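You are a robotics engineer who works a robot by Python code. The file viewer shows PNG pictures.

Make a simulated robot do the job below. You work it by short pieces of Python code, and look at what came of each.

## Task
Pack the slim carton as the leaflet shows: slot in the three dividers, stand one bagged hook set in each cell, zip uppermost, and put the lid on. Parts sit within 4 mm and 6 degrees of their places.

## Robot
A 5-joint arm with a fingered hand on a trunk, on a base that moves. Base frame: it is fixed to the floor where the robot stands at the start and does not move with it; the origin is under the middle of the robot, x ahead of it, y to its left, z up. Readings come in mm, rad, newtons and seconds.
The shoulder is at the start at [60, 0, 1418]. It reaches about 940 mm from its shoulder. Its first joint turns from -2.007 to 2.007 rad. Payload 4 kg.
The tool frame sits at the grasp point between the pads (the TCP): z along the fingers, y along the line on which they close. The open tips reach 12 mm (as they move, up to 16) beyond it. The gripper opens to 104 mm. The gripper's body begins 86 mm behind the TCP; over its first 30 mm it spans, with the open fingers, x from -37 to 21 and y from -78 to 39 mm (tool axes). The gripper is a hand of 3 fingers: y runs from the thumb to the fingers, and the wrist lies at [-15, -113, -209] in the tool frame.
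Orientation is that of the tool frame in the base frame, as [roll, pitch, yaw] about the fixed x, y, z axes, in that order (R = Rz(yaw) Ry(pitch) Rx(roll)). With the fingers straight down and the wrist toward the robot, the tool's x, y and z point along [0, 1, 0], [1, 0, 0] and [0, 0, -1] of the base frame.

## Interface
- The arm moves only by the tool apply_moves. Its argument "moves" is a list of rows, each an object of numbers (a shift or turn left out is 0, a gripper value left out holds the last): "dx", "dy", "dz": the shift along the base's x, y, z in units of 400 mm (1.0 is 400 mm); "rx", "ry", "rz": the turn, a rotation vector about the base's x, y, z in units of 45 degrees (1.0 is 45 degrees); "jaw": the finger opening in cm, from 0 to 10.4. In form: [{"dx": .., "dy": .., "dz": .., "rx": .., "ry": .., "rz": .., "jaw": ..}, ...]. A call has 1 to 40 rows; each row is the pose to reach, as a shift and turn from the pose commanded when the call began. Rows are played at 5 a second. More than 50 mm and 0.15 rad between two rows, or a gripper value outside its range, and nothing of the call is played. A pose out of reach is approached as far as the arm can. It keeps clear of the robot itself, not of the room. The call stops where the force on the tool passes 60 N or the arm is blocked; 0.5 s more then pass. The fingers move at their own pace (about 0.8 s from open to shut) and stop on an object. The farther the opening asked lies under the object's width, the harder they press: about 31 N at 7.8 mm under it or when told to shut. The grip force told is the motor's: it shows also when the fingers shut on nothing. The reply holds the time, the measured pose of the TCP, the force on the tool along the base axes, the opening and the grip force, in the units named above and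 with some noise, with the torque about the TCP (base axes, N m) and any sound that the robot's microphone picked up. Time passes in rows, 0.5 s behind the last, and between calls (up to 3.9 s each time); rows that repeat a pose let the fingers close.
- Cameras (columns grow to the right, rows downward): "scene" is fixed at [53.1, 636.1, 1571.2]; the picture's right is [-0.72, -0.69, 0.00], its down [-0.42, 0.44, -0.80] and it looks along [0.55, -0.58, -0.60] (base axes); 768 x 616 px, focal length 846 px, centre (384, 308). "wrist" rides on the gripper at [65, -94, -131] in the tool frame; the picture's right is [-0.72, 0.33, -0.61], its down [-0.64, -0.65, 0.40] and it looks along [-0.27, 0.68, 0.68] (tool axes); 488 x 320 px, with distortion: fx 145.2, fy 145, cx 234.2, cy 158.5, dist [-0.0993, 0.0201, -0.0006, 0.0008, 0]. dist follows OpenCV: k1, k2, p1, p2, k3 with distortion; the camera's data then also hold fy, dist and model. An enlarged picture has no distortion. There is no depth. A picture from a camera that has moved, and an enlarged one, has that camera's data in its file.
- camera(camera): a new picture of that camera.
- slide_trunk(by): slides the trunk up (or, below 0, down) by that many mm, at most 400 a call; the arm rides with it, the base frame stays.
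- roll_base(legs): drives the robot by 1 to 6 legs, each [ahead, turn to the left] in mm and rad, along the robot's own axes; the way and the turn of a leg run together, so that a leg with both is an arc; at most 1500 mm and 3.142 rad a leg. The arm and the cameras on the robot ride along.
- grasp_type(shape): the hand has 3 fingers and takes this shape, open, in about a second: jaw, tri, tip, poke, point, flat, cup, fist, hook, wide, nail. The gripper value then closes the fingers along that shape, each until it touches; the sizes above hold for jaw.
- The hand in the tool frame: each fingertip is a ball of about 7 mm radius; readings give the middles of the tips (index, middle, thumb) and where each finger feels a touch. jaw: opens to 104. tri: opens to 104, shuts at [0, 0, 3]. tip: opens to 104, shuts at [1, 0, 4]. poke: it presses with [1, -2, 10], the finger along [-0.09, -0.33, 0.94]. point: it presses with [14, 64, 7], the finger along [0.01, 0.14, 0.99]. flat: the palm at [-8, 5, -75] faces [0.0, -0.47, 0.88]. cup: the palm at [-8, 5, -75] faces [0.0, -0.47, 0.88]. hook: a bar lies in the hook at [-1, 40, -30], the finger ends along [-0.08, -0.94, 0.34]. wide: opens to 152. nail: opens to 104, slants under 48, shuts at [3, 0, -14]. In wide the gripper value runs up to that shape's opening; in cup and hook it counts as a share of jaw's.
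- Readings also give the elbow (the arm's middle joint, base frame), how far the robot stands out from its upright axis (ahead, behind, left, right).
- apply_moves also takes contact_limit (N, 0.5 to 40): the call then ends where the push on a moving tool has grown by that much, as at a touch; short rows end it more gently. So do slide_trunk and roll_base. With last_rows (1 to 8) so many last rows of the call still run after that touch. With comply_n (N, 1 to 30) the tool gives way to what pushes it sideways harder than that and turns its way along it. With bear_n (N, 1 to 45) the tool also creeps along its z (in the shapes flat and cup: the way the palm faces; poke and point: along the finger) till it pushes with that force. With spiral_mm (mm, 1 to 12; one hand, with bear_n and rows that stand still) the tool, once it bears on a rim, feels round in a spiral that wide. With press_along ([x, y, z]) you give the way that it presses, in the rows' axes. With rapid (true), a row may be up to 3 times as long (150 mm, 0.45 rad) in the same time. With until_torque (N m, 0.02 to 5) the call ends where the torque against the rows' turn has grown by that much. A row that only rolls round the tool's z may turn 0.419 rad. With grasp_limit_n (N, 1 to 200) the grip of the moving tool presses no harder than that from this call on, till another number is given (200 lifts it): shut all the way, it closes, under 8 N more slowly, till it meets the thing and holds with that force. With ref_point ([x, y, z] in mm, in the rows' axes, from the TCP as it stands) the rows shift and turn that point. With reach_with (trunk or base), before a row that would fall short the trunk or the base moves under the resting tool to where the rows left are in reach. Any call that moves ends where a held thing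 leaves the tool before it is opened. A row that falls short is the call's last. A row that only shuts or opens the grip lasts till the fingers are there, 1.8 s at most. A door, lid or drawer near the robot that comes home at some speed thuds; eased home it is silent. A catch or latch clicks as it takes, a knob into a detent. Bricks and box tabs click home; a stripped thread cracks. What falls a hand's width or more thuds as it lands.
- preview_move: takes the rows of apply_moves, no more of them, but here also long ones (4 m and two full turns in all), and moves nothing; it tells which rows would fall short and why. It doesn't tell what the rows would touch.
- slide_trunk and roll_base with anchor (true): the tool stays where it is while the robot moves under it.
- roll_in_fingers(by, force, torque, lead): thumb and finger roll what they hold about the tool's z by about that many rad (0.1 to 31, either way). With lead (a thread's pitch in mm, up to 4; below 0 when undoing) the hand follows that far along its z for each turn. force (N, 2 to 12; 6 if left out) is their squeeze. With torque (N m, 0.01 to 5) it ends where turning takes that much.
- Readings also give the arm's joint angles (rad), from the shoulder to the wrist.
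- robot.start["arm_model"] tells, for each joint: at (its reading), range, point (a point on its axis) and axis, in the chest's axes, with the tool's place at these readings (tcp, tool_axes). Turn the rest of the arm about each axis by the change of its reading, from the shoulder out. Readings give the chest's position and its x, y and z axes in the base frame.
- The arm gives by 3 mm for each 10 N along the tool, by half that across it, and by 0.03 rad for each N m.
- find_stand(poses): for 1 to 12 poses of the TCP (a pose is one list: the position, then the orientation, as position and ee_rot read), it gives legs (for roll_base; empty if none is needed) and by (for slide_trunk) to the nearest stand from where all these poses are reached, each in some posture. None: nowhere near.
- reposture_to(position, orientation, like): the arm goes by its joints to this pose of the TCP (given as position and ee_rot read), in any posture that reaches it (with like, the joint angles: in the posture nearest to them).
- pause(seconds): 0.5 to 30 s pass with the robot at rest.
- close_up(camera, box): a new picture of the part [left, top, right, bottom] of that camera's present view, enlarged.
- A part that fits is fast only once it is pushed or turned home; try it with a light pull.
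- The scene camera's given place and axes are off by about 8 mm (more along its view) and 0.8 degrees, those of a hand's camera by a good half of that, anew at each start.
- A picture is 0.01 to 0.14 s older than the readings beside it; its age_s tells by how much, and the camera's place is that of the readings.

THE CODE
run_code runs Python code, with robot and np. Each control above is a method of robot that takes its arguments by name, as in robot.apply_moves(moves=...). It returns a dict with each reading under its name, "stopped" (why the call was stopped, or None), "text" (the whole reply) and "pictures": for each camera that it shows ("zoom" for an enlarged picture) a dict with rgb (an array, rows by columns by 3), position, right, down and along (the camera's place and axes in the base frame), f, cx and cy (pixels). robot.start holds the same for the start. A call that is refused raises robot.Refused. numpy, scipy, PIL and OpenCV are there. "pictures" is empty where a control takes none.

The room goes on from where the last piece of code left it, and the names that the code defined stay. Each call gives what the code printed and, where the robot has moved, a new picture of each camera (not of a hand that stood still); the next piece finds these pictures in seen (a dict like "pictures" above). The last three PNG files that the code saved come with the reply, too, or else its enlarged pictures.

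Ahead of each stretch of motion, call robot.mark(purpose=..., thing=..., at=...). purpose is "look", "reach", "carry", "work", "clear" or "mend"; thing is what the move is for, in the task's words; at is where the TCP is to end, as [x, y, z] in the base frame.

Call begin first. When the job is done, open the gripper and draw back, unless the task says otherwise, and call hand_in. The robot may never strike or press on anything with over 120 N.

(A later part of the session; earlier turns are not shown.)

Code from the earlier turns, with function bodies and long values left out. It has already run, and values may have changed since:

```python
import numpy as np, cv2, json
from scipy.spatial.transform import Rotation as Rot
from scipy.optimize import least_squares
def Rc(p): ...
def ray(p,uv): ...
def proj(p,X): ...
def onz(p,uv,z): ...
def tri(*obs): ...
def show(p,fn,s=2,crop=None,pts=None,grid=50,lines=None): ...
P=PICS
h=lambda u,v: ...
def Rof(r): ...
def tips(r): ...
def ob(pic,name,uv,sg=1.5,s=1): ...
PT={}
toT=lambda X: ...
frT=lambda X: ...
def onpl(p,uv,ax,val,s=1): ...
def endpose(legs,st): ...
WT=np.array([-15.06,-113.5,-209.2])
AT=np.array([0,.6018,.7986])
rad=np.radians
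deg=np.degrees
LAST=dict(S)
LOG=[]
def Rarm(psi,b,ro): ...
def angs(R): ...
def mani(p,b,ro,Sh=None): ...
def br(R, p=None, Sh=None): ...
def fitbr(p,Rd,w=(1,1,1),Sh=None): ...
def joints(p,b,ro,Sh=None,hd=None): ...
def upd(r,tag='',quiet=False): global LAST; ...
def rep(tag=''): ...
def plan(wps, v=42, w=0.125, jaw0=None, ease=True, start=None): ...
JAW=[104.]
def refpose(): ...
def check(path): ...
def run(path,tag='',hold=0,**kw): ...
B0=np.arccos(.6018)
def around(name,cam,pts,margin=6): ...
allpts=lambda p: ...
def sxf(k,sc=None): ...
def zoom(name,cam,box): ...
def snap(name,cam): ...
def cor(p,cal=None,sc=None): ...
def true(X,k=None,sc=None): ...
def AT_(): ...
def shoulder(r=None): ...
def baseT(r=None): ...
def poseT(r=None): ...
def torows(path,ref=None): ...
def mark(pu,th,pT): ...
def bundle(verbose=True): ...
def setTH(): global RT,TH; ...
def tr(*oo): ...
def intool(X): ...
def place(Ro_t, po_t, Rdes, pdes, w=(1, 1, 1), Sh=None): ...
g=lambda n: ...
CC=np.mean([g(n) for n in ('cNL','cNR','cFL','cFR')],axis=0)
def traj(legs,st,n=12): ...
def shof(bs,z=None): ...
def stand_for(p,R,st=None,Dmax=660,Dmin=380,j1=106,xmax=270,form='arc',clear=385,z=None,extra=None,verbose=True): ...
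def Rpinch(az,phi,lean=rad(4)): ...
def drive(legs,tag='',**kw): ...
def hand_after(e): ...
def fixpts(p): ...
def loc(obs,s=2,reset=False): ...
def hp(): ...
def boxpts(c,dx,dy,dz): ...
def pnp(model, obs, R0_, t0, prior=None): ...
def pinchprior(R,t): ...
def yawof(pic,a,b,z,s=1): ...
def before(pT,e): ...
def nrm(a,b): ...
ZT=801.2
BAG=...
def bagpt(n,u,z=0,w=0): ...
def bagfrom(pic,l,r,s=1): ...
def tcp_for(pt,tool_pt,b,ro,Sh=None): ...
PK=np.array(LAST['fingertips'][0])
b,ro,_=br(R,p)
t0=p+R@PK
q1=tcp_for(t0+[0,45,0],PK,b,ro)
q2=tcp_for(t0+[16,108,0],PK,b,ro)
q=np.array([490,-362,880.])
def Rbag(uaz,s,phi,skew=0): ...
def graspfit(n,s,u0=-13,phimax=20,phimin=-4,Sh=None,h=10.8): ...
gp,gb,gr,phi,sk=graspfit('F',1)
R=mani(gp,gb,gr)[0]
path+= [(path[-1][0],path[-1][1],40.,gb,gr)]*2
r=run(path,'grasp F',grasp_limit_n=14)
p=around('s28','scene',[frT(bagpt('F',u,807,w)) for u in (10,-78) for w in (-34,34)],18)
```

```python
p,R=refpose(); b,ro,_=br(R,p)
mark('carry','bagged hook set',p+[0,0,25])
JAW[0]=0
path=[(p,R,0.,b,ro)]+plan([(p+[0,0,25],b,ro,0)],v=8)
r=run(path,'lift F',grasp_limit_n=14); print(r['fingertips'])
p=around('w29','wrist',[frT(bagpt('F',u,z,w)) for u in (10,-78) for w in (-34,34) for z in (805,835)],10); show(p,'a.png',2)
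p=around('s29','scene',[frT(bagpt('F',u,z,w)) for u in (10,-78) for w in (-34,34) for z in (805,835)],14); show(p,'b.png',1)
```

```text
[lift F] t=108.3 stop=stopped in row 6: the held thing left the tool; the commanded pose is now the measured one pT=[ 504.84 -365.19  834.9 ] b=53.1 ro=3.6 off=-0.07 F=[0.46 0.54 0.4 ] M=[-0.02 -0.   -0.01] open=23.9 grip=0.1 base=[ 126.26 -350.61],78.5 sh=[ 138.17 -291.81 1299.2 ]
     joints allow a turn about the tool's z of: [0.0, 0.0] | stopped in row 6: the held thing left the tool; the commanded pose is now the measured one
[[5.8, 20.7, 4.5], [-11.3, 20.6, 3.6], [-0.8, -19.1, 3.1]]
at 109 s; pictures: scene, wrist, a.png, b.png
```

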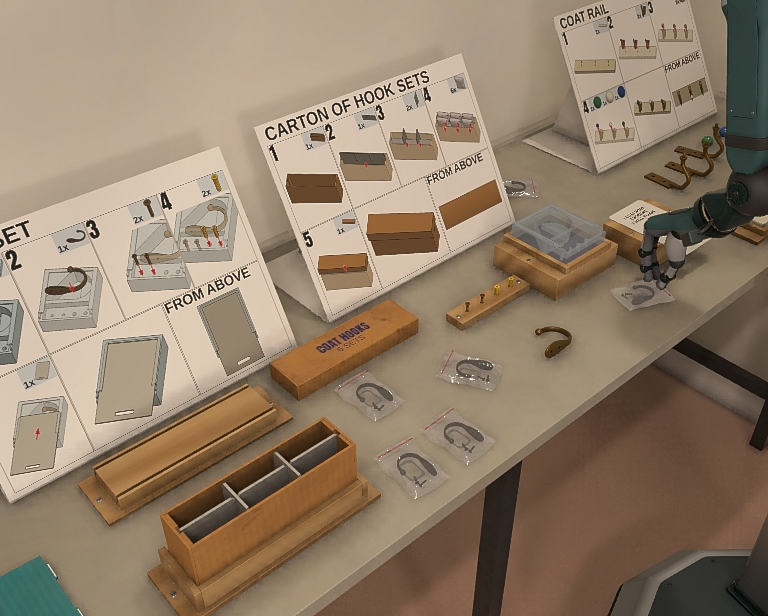

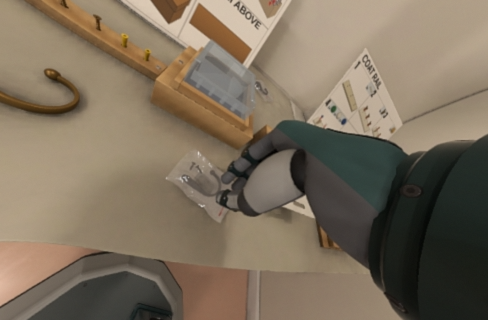

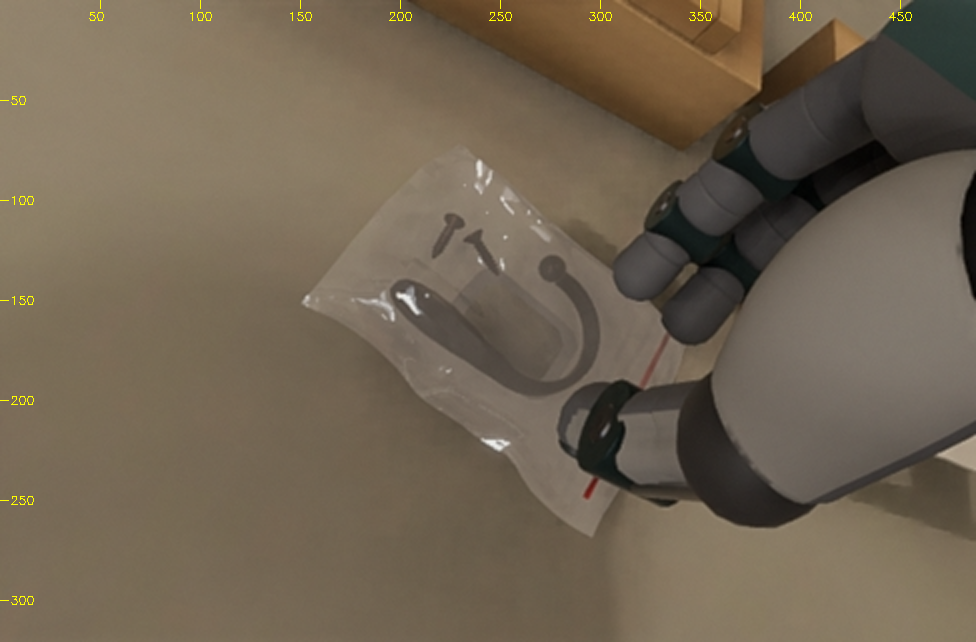

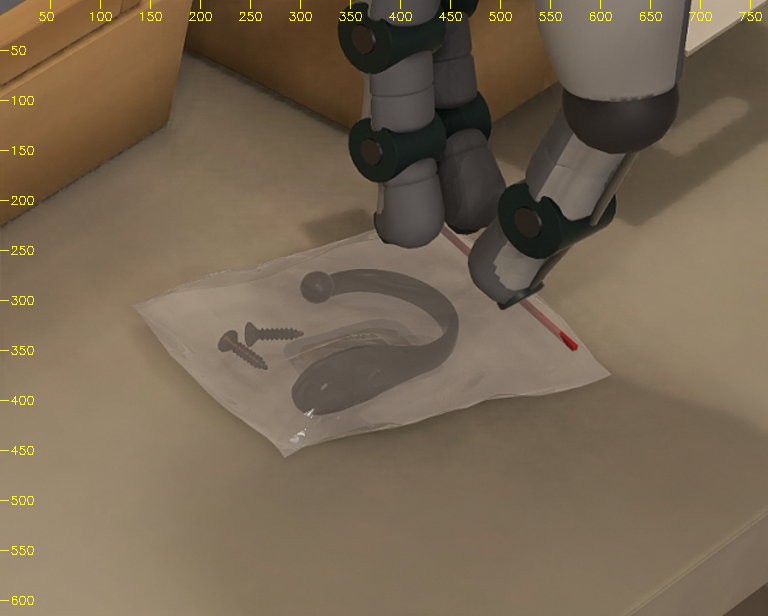

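```python
BM=dict(zl=(0,27,12.2),zr=(0,-27,12.2),ball=(-34.5,15.6,8.5),bl=(-71.8,24.3,3.4),br=(-70.3,-30.8,3.4),tl=(10,26,3.4),tr=(8.5,-33,3.4))
def bagfit(obs,n,z0=ZT):
    def res(x):
        c=np.r_[x[:2],z0];R=Rot.from_euler('z',x[2]).as_matrix();r=[]
        for q,(s,d) in obs.items():
            cc=cor(P[q])
            for k,uv in d.items():
                X=frT(c+R@np.array(BM[k])); r+=list((proj(cc,X)[0]-(np.array(uv)+.5)/s)*np.linalg.norm(X-cc['position'])/P[q]['f'])
        return r
    so=least_squares(res,np.r_[BAG[n][0],rad(BAG[n][1])]); print('bag',n,so.x[:2],round(deg(so.x[2]),1),'res',so.fun.round(1)); return so.x[:2],deg(so.x[2])
# refine the bag's outline model from the two views taken when it lay free
c,a=BAG['F']; Rb=Rot.from_euler('z',rad(a)).as_matrix()
for k,sv,wv in [('zl',(416,161),(698,243)),('zr',(580,289),(607,452)),('ball',(324,239),(551,204)),('bl',(149,267),(437,77)),('br',(313,409),(271,279)),('tr',(613,313),(619,495))]:
    X,e=tr(('s27',sv,1),('w27',wv,2)); print(k,(X-np.r_[c,ZT])@Rb,e,(onpl('w27',wv,2,ZT+BM[k][2],2)-np.r_[c,ZT])@Rb)
    if k in('bl','br','tr','ball'): BM[k]=tuple((onpl('w27',wv,2,ZT+BM[k][2],2)-np.r_[c,ZT])@Rb)
BAG['F']=bagfit({'w29':(2,dict(zr=(586,497),ball=(551,268),bl=(461,145),br=(301,303),tr=(592,538)))},'F')
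gp,gb,gr,phi,sk=graspfit('F',1,u0=-15,phimax=0,phimin=0)
mark('mend','bagged hook set',gp)
p,R=refpose()
r=run([(p,R,72.,gb,gr)]+plan([(np.r_[gp[:2],826],gb,gr,72),(np.r_[gp[:2],808],gb,gr,72)],v=4,ease=False,jaw0=72),'down',contact_limit=2.5); print(r['fingertips']); print(toT(true(tips(LAST))))
```

```text
zl [-0.54 25.89 13.78] [0.1, 0.1] [-0.   27.16 12.2 ]
zr [ -0.56 -28.26  14.16] [0.3, 0.3] [  0.   -27.16  12.2 ]
ball [-35.2   14.03  10.72] [0.1, 0.1] [-34.84  15.6    8.5 ]
bl [-71.63  27.76   5.72] [0.4, 0.4] [-71.76  29.81   3.4 ]
br [-72.15 -29.64   5.77] [0.1, 0.1] [-72.23 -28.6    3.4 ]
tr [  8.21 -31.12   6.7 ] [0.2, 0.2] [  9.38 -29.61   3.4 ]
bag F [ 501.44 -377.58] -110.1 res [ 0.3  0.3  0.3 -0.5  0.2 -0.5 -0.6  0.   0.2  0.3]
grasp [ 506.6 -363.5  816.4] b,ro [53. -0.] phi 0.0 skew 6.8 joints (array([ 1.6 ,  1.24,  2.21, -0.95, -0.  ]), np.float64(378.5043166580231))
[down] t=111.6 stop=stopped in row 8: the force on the tool changed by as much as was asked; the commanded pose now lies on the row's line, as far along as the tool got pT=[ 507.4  -362.26  812.9 ] b=52.8 ro=-0.0 off=-0.27 F=[-0.12  0.29  1.7 ] M=[-0.03 -0.06  0.  ] open=73.8 grip=0.1 base=[ 125.95 -350.53],78.5 sh=[ 137.86 -291.73 1299.2 ]
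     touch: [-, [-8.2, 43.6, 12.0], -] | joints allow a turn about the tool's z of: [0.0, 0.0] | stopped in row 8: the force on the tool changed by as much as was asked; the commanded pose now lies on the row's line, as far along as the tool got
[[6.4, 42.7, 4.7], [-10.8, 43.6, 3.8], [0.7, -44.3, 3.3]]
[[ 550.46 -365.71  808.33]
 [ 547.44 -382.67  809.3 ]
 [ 464.42 -351.57  809.44]]
at 112 s; pictures: scene, wrist
```

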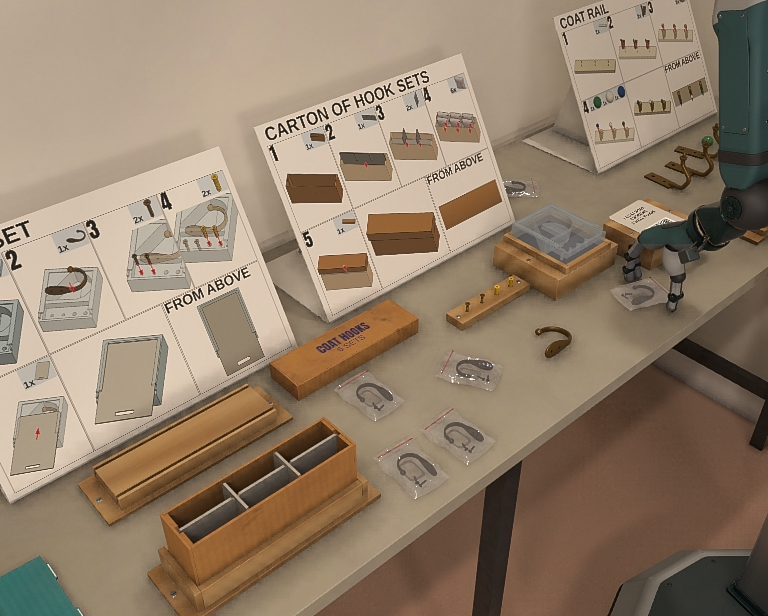

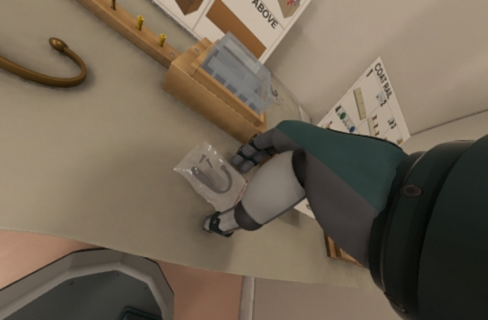

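```python
p,R=refpose(); b,ro,_=br(R,p)
mark('mend','bagged hook set',p)
r=run([(p+[0,0,.3],R,0.,b,ro)]*2,'close',grasp_limit_n=7); print(r['fingertips']); print(toT(true(tips(LAST))))
p=around('w30','wrist',[frT(bagpt('F',u,807,w)) for u in (10,-78) for w in (-34,34)]+list(true(tips(LAST))),10); show(p,'a.png',2)
p=around('s30','scene',[frT(bagpt('F',u,807,w)) for u in (10,-78) for w in (-34,34)],18); show(p,'b.png',1)
```

```text
[close] t=113.9 stop=None pT=[ 507.83 -361.43  813.4 ] b=52.8 ro=0.1 off=-0.25 F=[ 0.62 -0.25  1.3 ] M=[ 0.01  0.02 -0.02] open=50.8 grip=5.4 base=[ 126.16 -350.62],78.5 sh=[ 138.07 -291.81 1299.3 ]
     touch: [[6.9, 26.2, 6.3], [-10.6, 23.7, 6.6], [0.2, -33.5, 6.9]] | joints allow a turn about the tool's z of: [0.0, 0.0]
[[5.9, 30.1, 4.3], [-11.2, 29.6, 3.8], [-0.3, -37.8, 2.8]]
[[ 538.5  -362.5   809.2 ]
 [ 534.14 -379.04  809.73]
 [ 470.95 -353.17  810.46]]
at 114 s; pictures: scene, wrist, a.png, b.png
```

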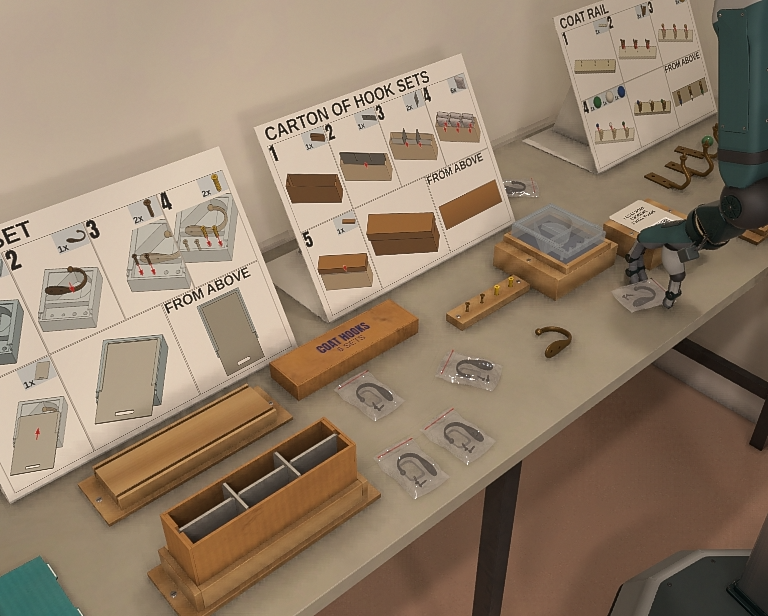

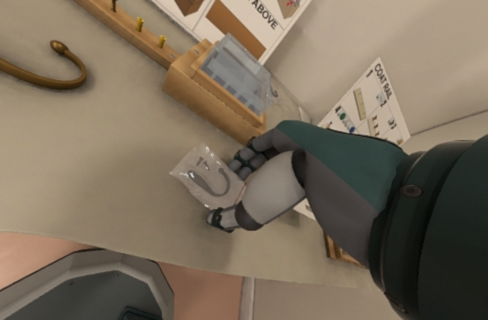

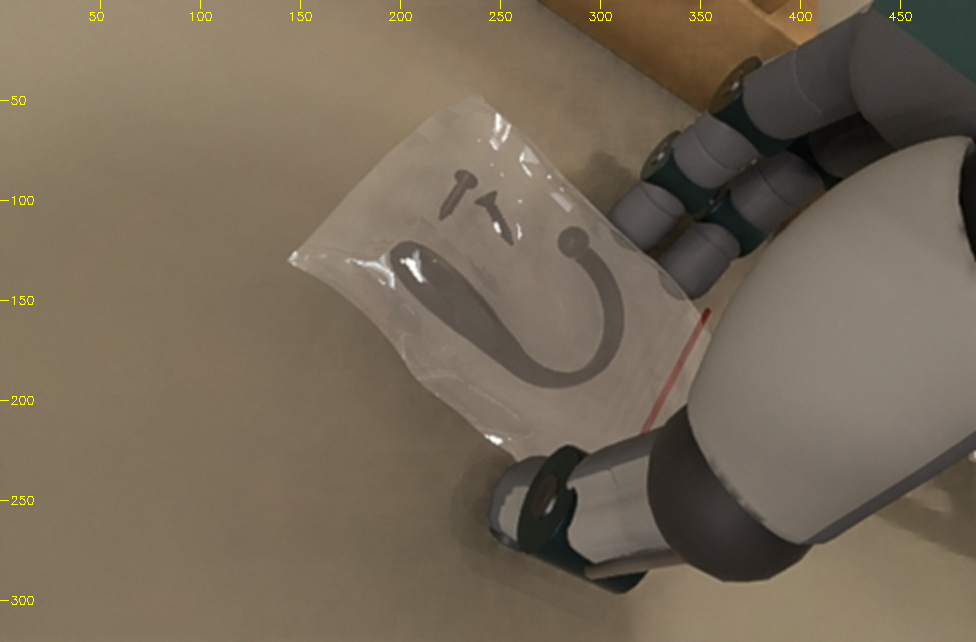

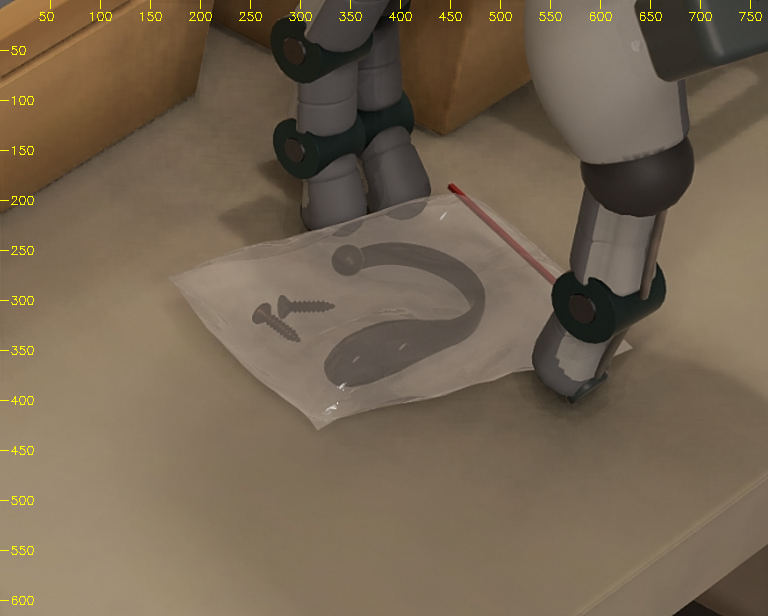

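```python
p,R=refpose(); b,ro,_=br(R,p)
mark('carry','bagged hook set',p+[0,0,12])
r=run(plan([(p+[0,0,12],b,ro,0)],v=3),'lift F'); print(r['fingertips']); print(toT(true(tips(LAST))))
p=around('w31','wrist',[frT(bagpt('F',u,z,w)) for u in (10,-78) for w in (-34,34) for z in (805,825)],10); show(p,'a.png',2)
p=around('s31','scene',[frT(bagpt('F',u,z,w)) for u in (10,-78) for w in (-34,34) for z in (805,825)],14); show(p,'b.png',1)
```

```text
[lift F] t=115.4 stop=None pT=[ 508.4  -363.38  826.1 ] b=52.8 ro=-0.2 off=-0.17 F=[-0.27 -0.32 -0.5 ] M=[-0.03 -0.   -0.03] open=40.8 grip=7.3 base=[ 126.27 -350.71],78.5 sh=[ 138.18 -291.9  1299.21]
     touch: [[5.8, 20.5, 6.1], [-9.2, 21.8, 10.5], [-0.7, -27.6, 5.0]] | joints allow a turn about the tool's z of: [0.0, 0.0]
[[6.5, 24.3, 3.6], [-11.0, 24.8, 4.3], [-1.0, -33.6, 2.9]]
[[ 533.55 -362.57  822.56]
 [ 530.08 -379.73  821.93]
 [ 475.45 -356.77  823.08]]
at 115 s; pictures: scene, wrist, a.png, b.png
```

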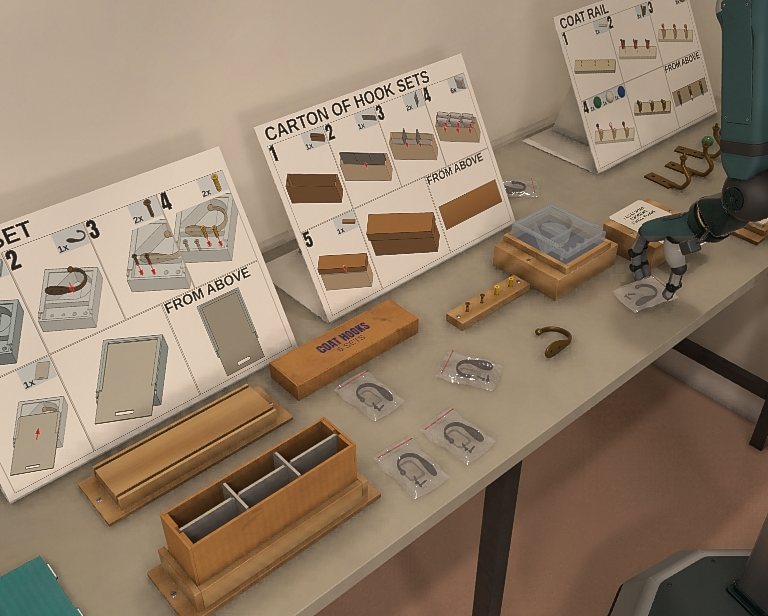

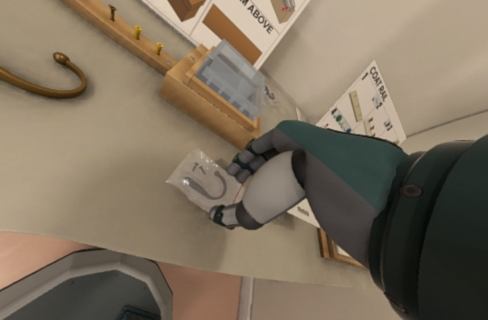

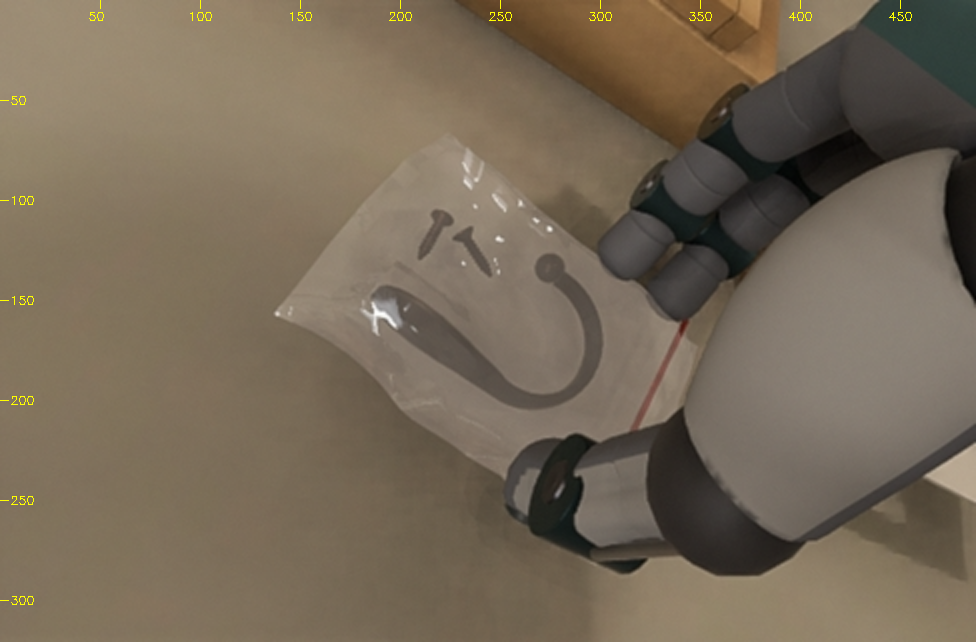

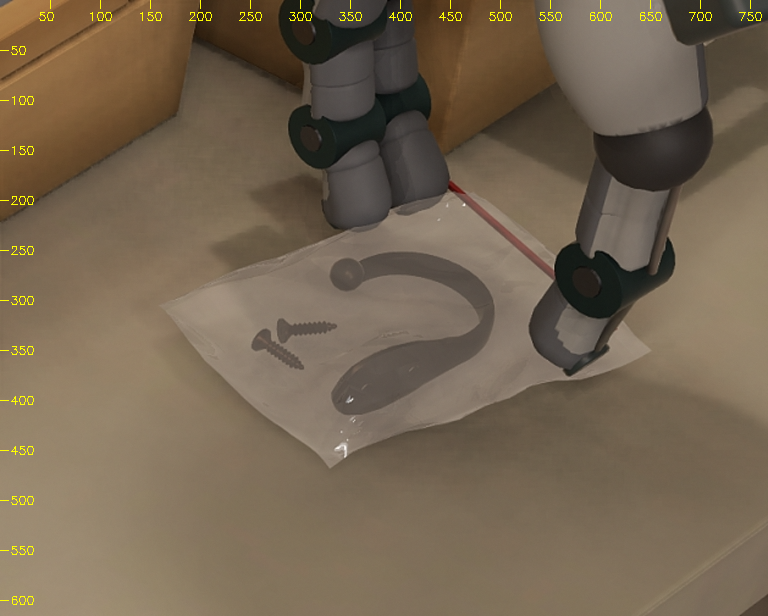

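```python
def bagpose(obs,n,z=ZT,R_=None,t_=None):
    R0_=Rot.from_euler('z',rad(BAG[n][1])).as_matrix() if R_ is None else R_
    R,t=pnp(BM,obs,R0_,np.r_[BAG[n][0],z] if t_ is None else t_); return R,t
def touches(L,R,t):
    p,Rt=poseT(L); 
    for k,c,tc in zip(('idx','mid','thb'),L['fingertips'],L['touch']):
        if tc is not None and len(tc)==3: print('   ',k,'centre',(p+Rt@np.array(c)-t)@R,'touch',(p+Rt@np.array(tc)-t)@R)
LG={t:l for t,l in LOG}
R_,t_=bagpose({'w28':(2,dict(zl=(730,291),ball=(591,235),bl=(477,96),br=(307,290))),'s28':(1,dict(zl=(433,175),ball=(334,249),bl=(160,275),br=(320,418),tr=(622,324)))},'F'); touches(LG['grasp F'],R_,t_)
R_,t_=bagpose({'w30':(2,dict(zl=(708,309),ball=(573,242),bl=(475,93),br=(287,262))),'s30':(1,dict(zl=(450,186),ball=(348,260),bl=(169,280),br=(318,430),tr=(633,348)))},'F'); touches(LG['close'],R_,t_)
R_,t_=bagpose({'w31':(2,dict(ball=(550,269),bl=(447,133),br=(273,316))),'s31':(1,dict(ball=(347,275),bl=(159,306),br=(330,469),tr=(652,351)))},'F'); touches(LG['lift F'],R_,t_)
print(R_,t_)
```

```text
pnp cost 29.9 t [ 500.46 -377.57  801.43] +- [0.28 0.24 0.4 ] rot [0.69 1.26 3.15] +- [0.33 0.5  0.31] [('zl', [0.5, -1.6]), ('ball', [0.1, -0.7]), ('br', [-0.0, -1.0]), ('ball', [0.7, 0.6]), ('bl', [-0.3, 0.6]), ('br', [0.6, 0.0]), ('tr', [0.9, 0.9])]
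    idx centre [-20.16  33.04  10.62] touch [-19.13  27.61   7.86]
    mid centre [-3.25 32.27 10.35] touch [-2.34 28.15  7.42]
    thb centre [-14.18 -30.48  11.  ] touch [-14.69 -25.81   8.12]
pnp cost 5.9 t [ 498.4  -375.66  802.6 ] +- [0.24 0.25 0.31] rot [ 0.23 -0.4   0.66] +- [0.29 0.33 0.21] [('bl', [-0.7, -0.0])]
    idx centre [-25.81  33.46   6.26] touch [-26.35  29.47   4.27]
    mid centre [-8.76 34.87  6.89] touch [-8.68 28.93  4.1 ]
    thb centre [-12.12 -33.33   7.97] touch [-13.06 -29.11   3.85]
pnp cost 14.8 t [ 498.31 -377.1   809.06] +- [0.34 0.25 0.42] rot [-3.79 -1.04  4.28] +- [0.51 0.47 0.38] [('ball', [0.1, -1.1]), ('bl', [0.6, -0.4]), ('bl', [-0.1, 0.7]), ('br', [0.9, 0.3])]
    idx centre [-22.82  30.45  13.69] touch [-22.07  26.6   11.28]
    mid centre [-5.42 31.75 12.02] touch [-7.4  28.46  6.02]
    thb centre [-12.47 -26.98  15.79] touch [-13.18 -21.07  13.52]
[[-0.27  0.96 -0.02]
 [-0.96 -0.27  0.07]
 [ 0.06  0.04  1.  ]] [ 498.31 -377.1   809.06]
at 115 s; pictures: none, as the robot has not moved
```

```python
r=upd(robot.pause(seconds=1.0),'pause'); print(r['fingertips'])
p=around('w32','wrist',[frT(bagpt('F',u,z,w)) for u in (10,-78) for w in (-34,34) for z in (805,825)],10); show(p,'a.png',2)
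```

```text
[pause] t=116.4 stop=None pT=[ 508.08 -363.21  825.9 ] b=52.8 ro=-0.2 off=-0.17 F=[-0.08 -0.21 -0.6 ] M=[-0.02  0.01  0.  ] open=40.4 grip=6.7 base=[ 126.26 -350.61],78.5 sh=[ 138.17 -291.81 1299.2 ]
     mean force: [-0.39, -0.02, 0.02] | touch: [[6.0, 19.7, 5.9], [-8.6, 21.9, 9.2], [-0.2, -27.6, 4.9]]
[[6.5, 24.3, 3.6], [-11.0, 24.8, 4.3], [-1.0, -33.6, 2.9]]
at 116 s; pictures: scene, wrist, a.png
```

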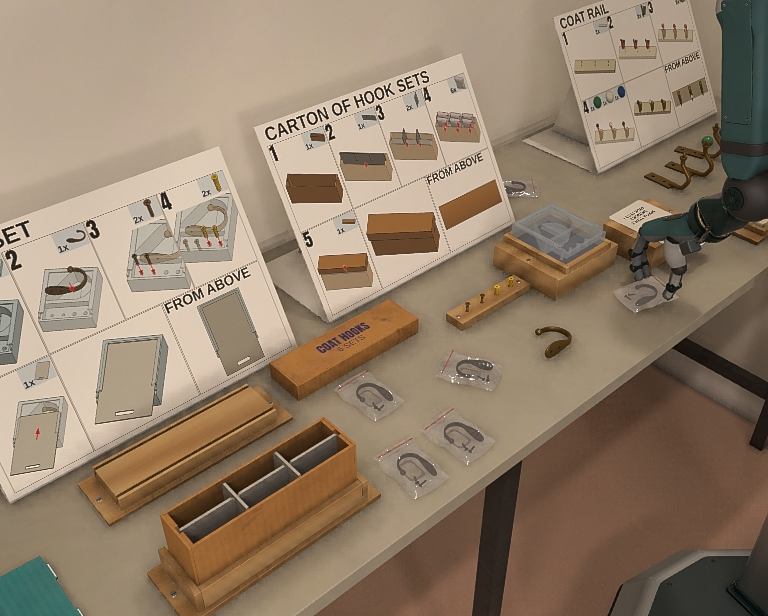

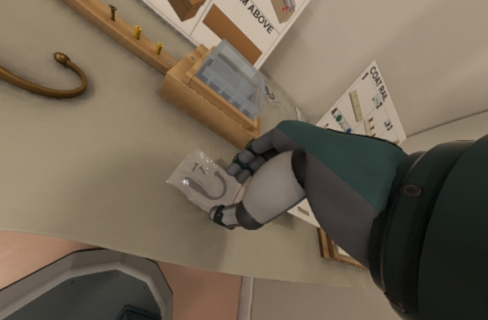

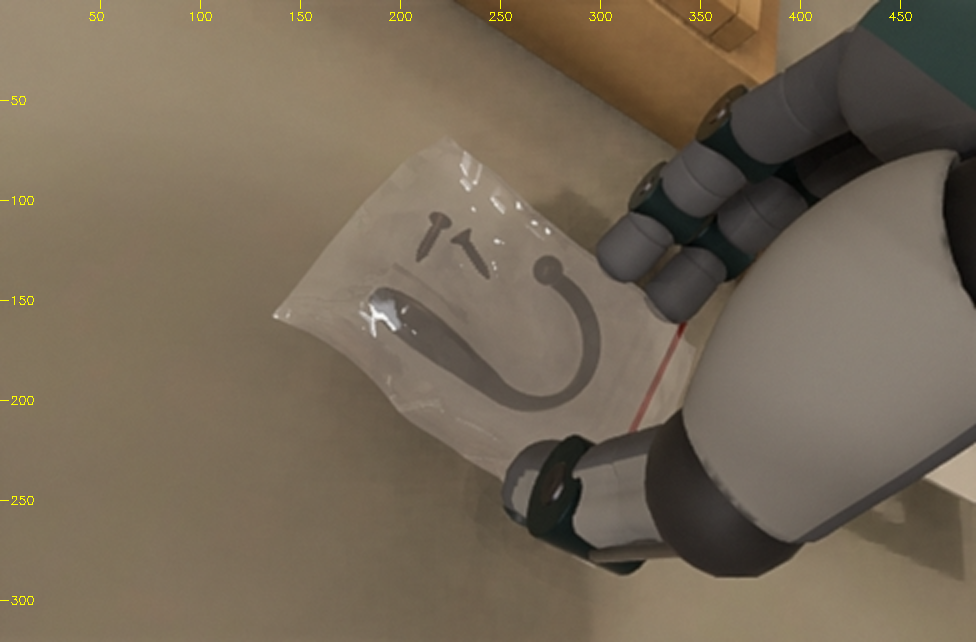

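```python
p,R=refpose(); b,ro,_=br(R,p)
BRo=R.T@R_; Bpo=R.T@(t_-p)            # bag axes and zip point in the tool frame
RUP=np.array([[0,0,1.],[0,1,0],[-1,0,0]]).T   # zip up, top face toward the robot
BC0=np.array([-31,0,9.])              # the bag's middle in its own axes
CELL={(i,j):np.array([CC[0]+dx,y]) for i,dx in (('n',-13.4),('f',13.5)) for j,y in (('R',277.5),('M',345.4),('L',411.6))}
Rq=RUP@BRo.T; pq=np.r_[CELL['f','R'],905]-Rq@(Bpo+BRo@BC0); print(pq,deg(angs(Rq)))
Rq2=Rot.from_euler('z',rad(1.5)).as_matrix()@Rq
for f in ('arc','turn+arc'): l,e=stand_for(pq,Rq2,form=f,Dmax=640,Dmin=450,clear=380)
tgt=np.array([592,-370,903.])
mark('carry','bagged hook set',tgt)
r=run(plan([(p+[4,0,35],b,ro,0),(p+[35,-3,68],b,ro,0),(tgt,b,ro,0)],v=16),'lift F'); print(r['fingertips'])
print([hand_after(t)[:2] for t in traj(l,baseT(),4)])
```

```text
[530.86 283.76 920.95] [ 35.12   4.24 -90.3 ]
arc legs [(np.float64(280.9), np.float64(40.9))] end [ 83.3  -79.02] 119.4 az 36.6 D 481 leg 380
turn+arc legs [(0, np.float64(9.9)), (np.float64(285.4), np.float64(17.1))] end [ 91.67 -68.37] 105.5 az 36.6 D 463 leg 380
[lift F] t=118.8 stop=None pT=[ 592.48 -369.    901.7 ] b=52.9 ro=0.0 off=-0.01 F=[-1.12  0.21  0.4 ] M=[0.03 0.01 0.02] open=40.4 grip=6.9 base=[ 126.16 -350.62],78.5 sh=[ 138.07 -291.81 1299.2 ]
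     touch: [[6.8, 19.9, 5.8], [-8.5, 21.5, 9.6], [-0.7, -27.8, 4.6]] | joints allow a turn about the tool's z of: [0.0, 0.0]
[[6.3, 24.6, 2.7], [-11.0, 24.8, 4.3], [-1.0, -33.6, 2.9]]
[array([ 592.48, -369.  ]), array([ 592.83, -348.84]), array([ 592.32, -328.68]), array([ 590.94, -308.56]), array([ 588.69, -288.52]), array([ 582.06, -182.95]), array([567.59, -78.16]), array([545.37,  25.26]), array([515.51, 126.73])]
at 119 s; pictures: scene, wrist
```

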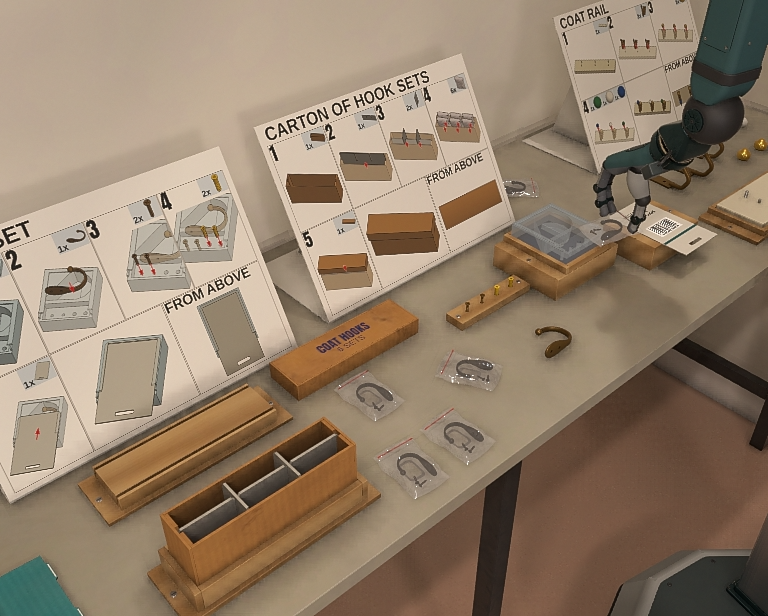

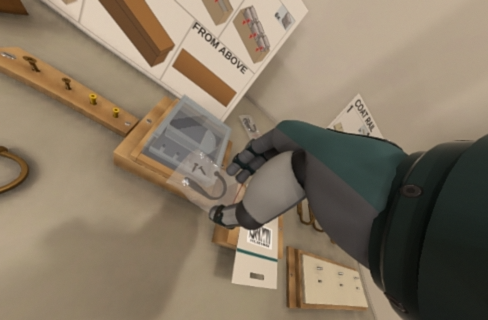

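```python
mark('carry','bagged hook set',np.r_[CELL['f','R'],980])
r=drive(l,'stand F place'); print(r['fingertips'])
p=around('w33','wrist',[PT[n] for n in ('cNR','cFR','cFL','cNL','rNR','cNRb')],8); show(p,'a.png',2,pts=fixpts(p))
```

```text
[stand F place] t=122.2 stop=stopped in leg 2: the held thing left the tool; the commanded pose is now the measured one pT=[550.88  11.64 901.4 ] b=52.7 ro=0.0 off=-0.00 F=[-0.07 -0.41  0.  ] M=[-0.01 -0.02  0.01] open=0.0 grip=1.0 base=[ 112.39 -144.34],100.4 sh=[ 101.55  -85.33 1298.88]
     stopped in leg 2: the held thing left the tool; the commanded pose is now the measured one
[[6.4, 4.0, 4.1], [-11.4, 3.5, 4.0], [0.1, -9.0, 4.0]]
at 122 s; pictures: scene, wrist, a.png
```

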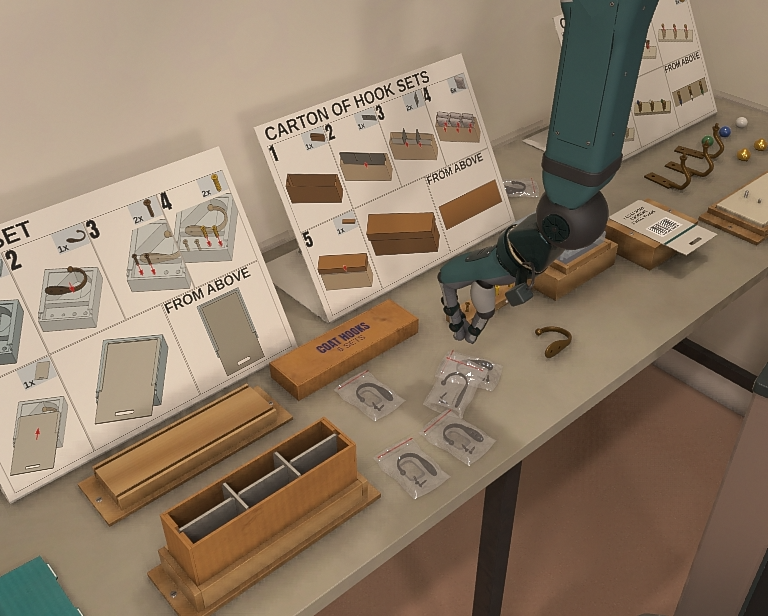

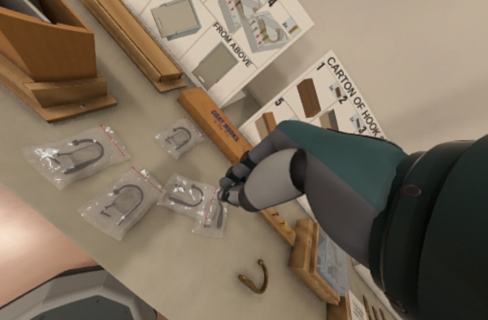

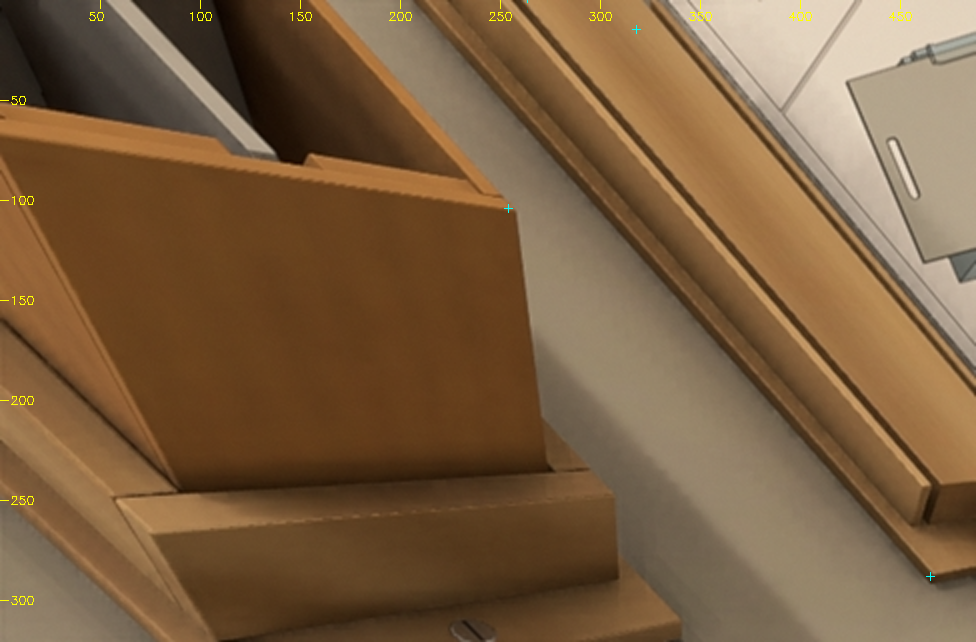

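```python
p=zoom('s34','scene',[405,335,525,435]); show(p,'a.png',1)
p=zoom('w34','wrist',[140,155,245,250]); show(p,'b.png',2)
p=zoom('w34b','wrist',[15,110,215,250]); show(p,'c.png',2,pts=fixpts(p))
```

```text
at 122 s; pictures: a.png, b.png, c.png
```

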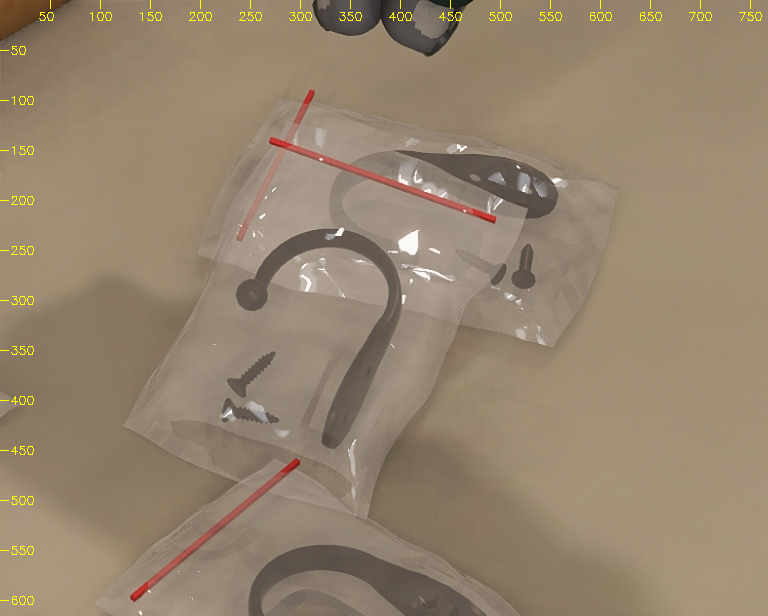

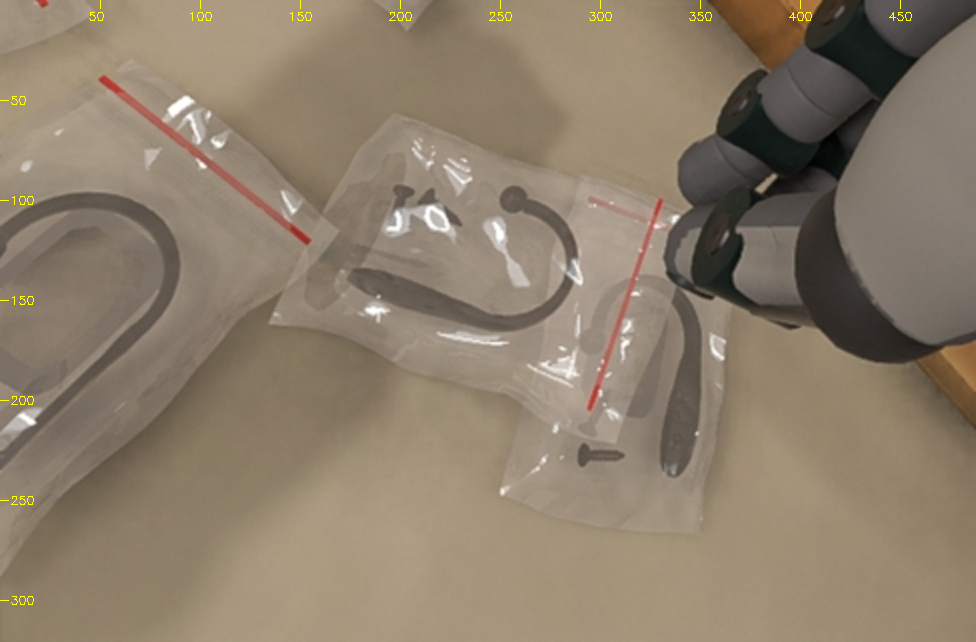

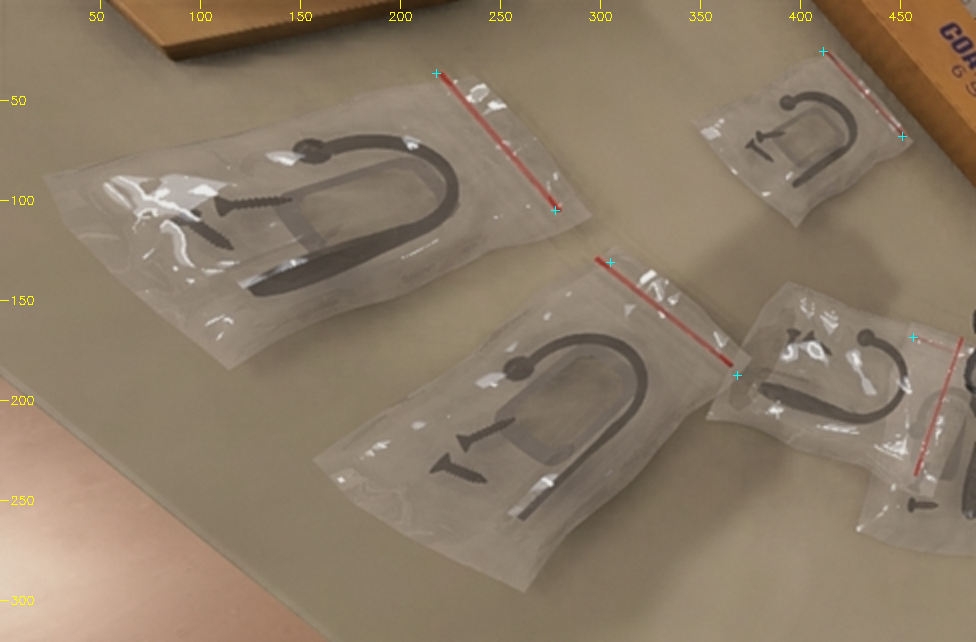

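```python
loc({'w33':dict(cFR=(516,211),rNR=(936,581),cNRb=(173,493)),'w34b':dict(zAl=(440,73),zAr=(559,209),zCl=(825,51),zCr=(903,135))})
BAG['B']=bagfit({'w34b':(2,dict(zl=(597,258),zr=(731,365),ball=(517,369),bl=(313,461),br=(525,591)))},'B')
BAG['A']=bagfit({'w34b':(2,dict(zl=(440,73),zr=(559,209),ball=(311,150),bl=(44,178),br=(231,369),tr=(592,215)))},'A')
BAG['F']=(np.array([570.,10]),-62)
RF,tF=bagpose({'w34':(2,dict(zl=(660,200),zr=(589,409),ball=(513,199),bl=(396,113),br=(269,324),tr=(616,443))),'s34':(1,dict(zl=(270,140),zr=(495,220),ball=(252,295),bl=(123,426),br=(367,517),tr=(530,205)))},'F',z=820)
print(RF,tF,[tF+RF@np.array(BM[k]) for k in ('bl','br','tl','tr')])
print('D',bagfrom('s34',(240,239),(312,92)))
def Rlp(n,alpha=0):
    a=rad(BAG[n][1]); return Rarm(a,B0+alpha,0)
gA=bagpt('A',-26,815,1.5)
l,e=stand_for(gA,Rlp('A'),form='2arc',Dmin=520,Dmax=560,j1=98)
for bb,dx in ((B0+rad(4),0),(rad(-2),-40)): print(joints(gA+[dx,0,25*(dx<0)],bb,0,shof(e),e[2]))
```

```text
loc cost 13.7 tcp moved by [-0.08  1.5  -0.  ] dyaw 0.04 +- 0.22 [('cFR', [-0.6, -0.1]), ('rNR', [-1.5, -1.8]), ('cNRb', [3.2, -0.6]), ('zAl', [-0.2, 0.8]), ('zAr', [-0.5, 1.0]), ('zCl', [0.0, 0.4]), ('zCr', [0.0, 0.8])]
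bag B [521.31  84.86] 6.7 res [-1.   0.1  0.6  0.2  0.2  0.3 -0.2 -1.1  0.5  0.6]
bag A [522.74 157.07] -3.7 res [-0.9 -0.2  0.1  0.4 -0.3  0.6  0.5 -1.2  0.2  0.8  0.3 -0.2]
pnp cost 13.2 t [559.24  -5.03 824.62] +- [0.28 0.17 0.45] rot [-19.94  -6.92  -9.22] +- [0.46 0.51 0.22] [('br', [-0.9, 0.1]), ('tr', [0.8, 0.5]), ('zr', [0.0, -0.6])]
[[ 0.3   0.95 -0.09]
 [-0.88  0.32  0.35]
 [ 0.36 -0.03  0.93]] [559.24  -5.03 824.62] [array([565.44,  68.9 , 801.26]), array([509.89,  50.89, 802.63]), array([586.63,  -4.47, 830.69]), array([533.69, -21.47, 831.93])]
zip (array([594.39,  -6.36]), np.float64(27.601465187189508)) len 53.8
D (array([594.39,  -6.36]), np.float64(27.601465187189508))
2arc legs [(np.float64(379.2), np.float64(42.1)), (np.float64(-60.1), np.float64(-48.3))] end [-53.48 121.67] 94.3 az -3.7 D 520 leg 377
(array([ 1.71,  1.26,  1.64, -0.33,  0.  ]), np.float64(528.9019280213902))
(array([ 1.72,  1.7 ,  1.7 , -1.86,  0.  ]), np.float64(513.9127110421971))
at 122 s; pictures: none, as the robot has not moved
```

```python
def tlt(e,st=None):
    st=baseT() if st is None else st; d=np.array(e[:2])-st[:2]; a=np.arctan2(d[1],d[0]); L=np.linalg.norm(d); wr=lambda x:(x+np.pi)%(2*np.pi)-np.pi
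    if abs(wr(a-st[2]))>np.pi/2: a+=np.pi; L=-L
    return [[0,wr(a-st[2])],[L,0],[0,wr(e[2]-a)]]
def rail_stand(p,R,xs,hd):
    a=R@AT; psi=np.arctan2(a[1],a[0]); W=np.array(p)+R@WT; ys=W[1]-(W[0]-xs)*np.tan(psi)
    return np.array([xs-60*np.cos(hd),ys-60*np.sin(hd),hd])
e=rail_stand(gA,Rlp('A'),-45,rad(93)); l=tlt(e); print(e,[(round(a),round(deg(b))) for a,b in l])
pre=np.r_[gA[:2],928]; q=before(pre,e); print(q,[hand_after(t)[:2].round() for t in traj(l,baseT(),1)])
mark('reach','bagged hook set',pre)
r=run(plan([(q,B0+rad(2),0,78)],v=35,jaw0=0),'pre A',grasp_limit_n=200)
print([hand_after(t)[:2].round() for t in traj(l,baseT(),2)])
r=drive(l,'stand A')
p=around('w35','wrist',[PT[n] for n in ('cNR','cFR','rNR','cNRb','zCr','lNL')]+[frT(bagpt('A',-72,804,w)) for w in(-30,30)],8); show(p,'a.png',2,pts=fixpts(p))
p=around('w35_A','wrist',[frT(bagpt('A',u,805,w)) for u in (10,-75) for w in (-34,34)],8); show(p,'b.png',2,pts=fixpts(p))
```

```text
[-41.86 120.74   1.62] [(0, 20), (306, 0), (0, -27)]
[641.5 -34.1 928. ] [array([551.,  13.]), array([472., 153.]), array([317., 417.]), array([413., 219.])]
[pre A] t=123.7 stop=None pT=[642.46 -34.13 931.1 ] b=55.0 ro=-0.1 off=-0.17 F=[-0.38 -0.23 -0.2 ] M=[ 0.01 -0.01 -0.01] open=78.4 grip=0.0 base=[ 112.28 -145.07],100.5 sh=[ 101.4   -86.07 1298.9 ]
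     joints allow a turn about the tool's z of: [0.0, 0.0]
[array([642., -34.]), array([615.,  56.]), array([573., 139.]), array([496., 271.]), array([419., 403.]), array([473., 286.]), array([498., 160.])]
[stand A] t=128.1 stop=None pT=[495.75 161.69 928.6 ] b=55.1 ro=-0.2 off=0.13 F=[ 0.74 -0.44  0.1 ] M=[-0.04  0.02  0.01] open=79.5 grip=0.0 base=[-43.61 121.82],93.0 sh=[ -46.78  181.74 1298.28]
at 128 s; pictures: scene, wrist, a.png, b.png
```

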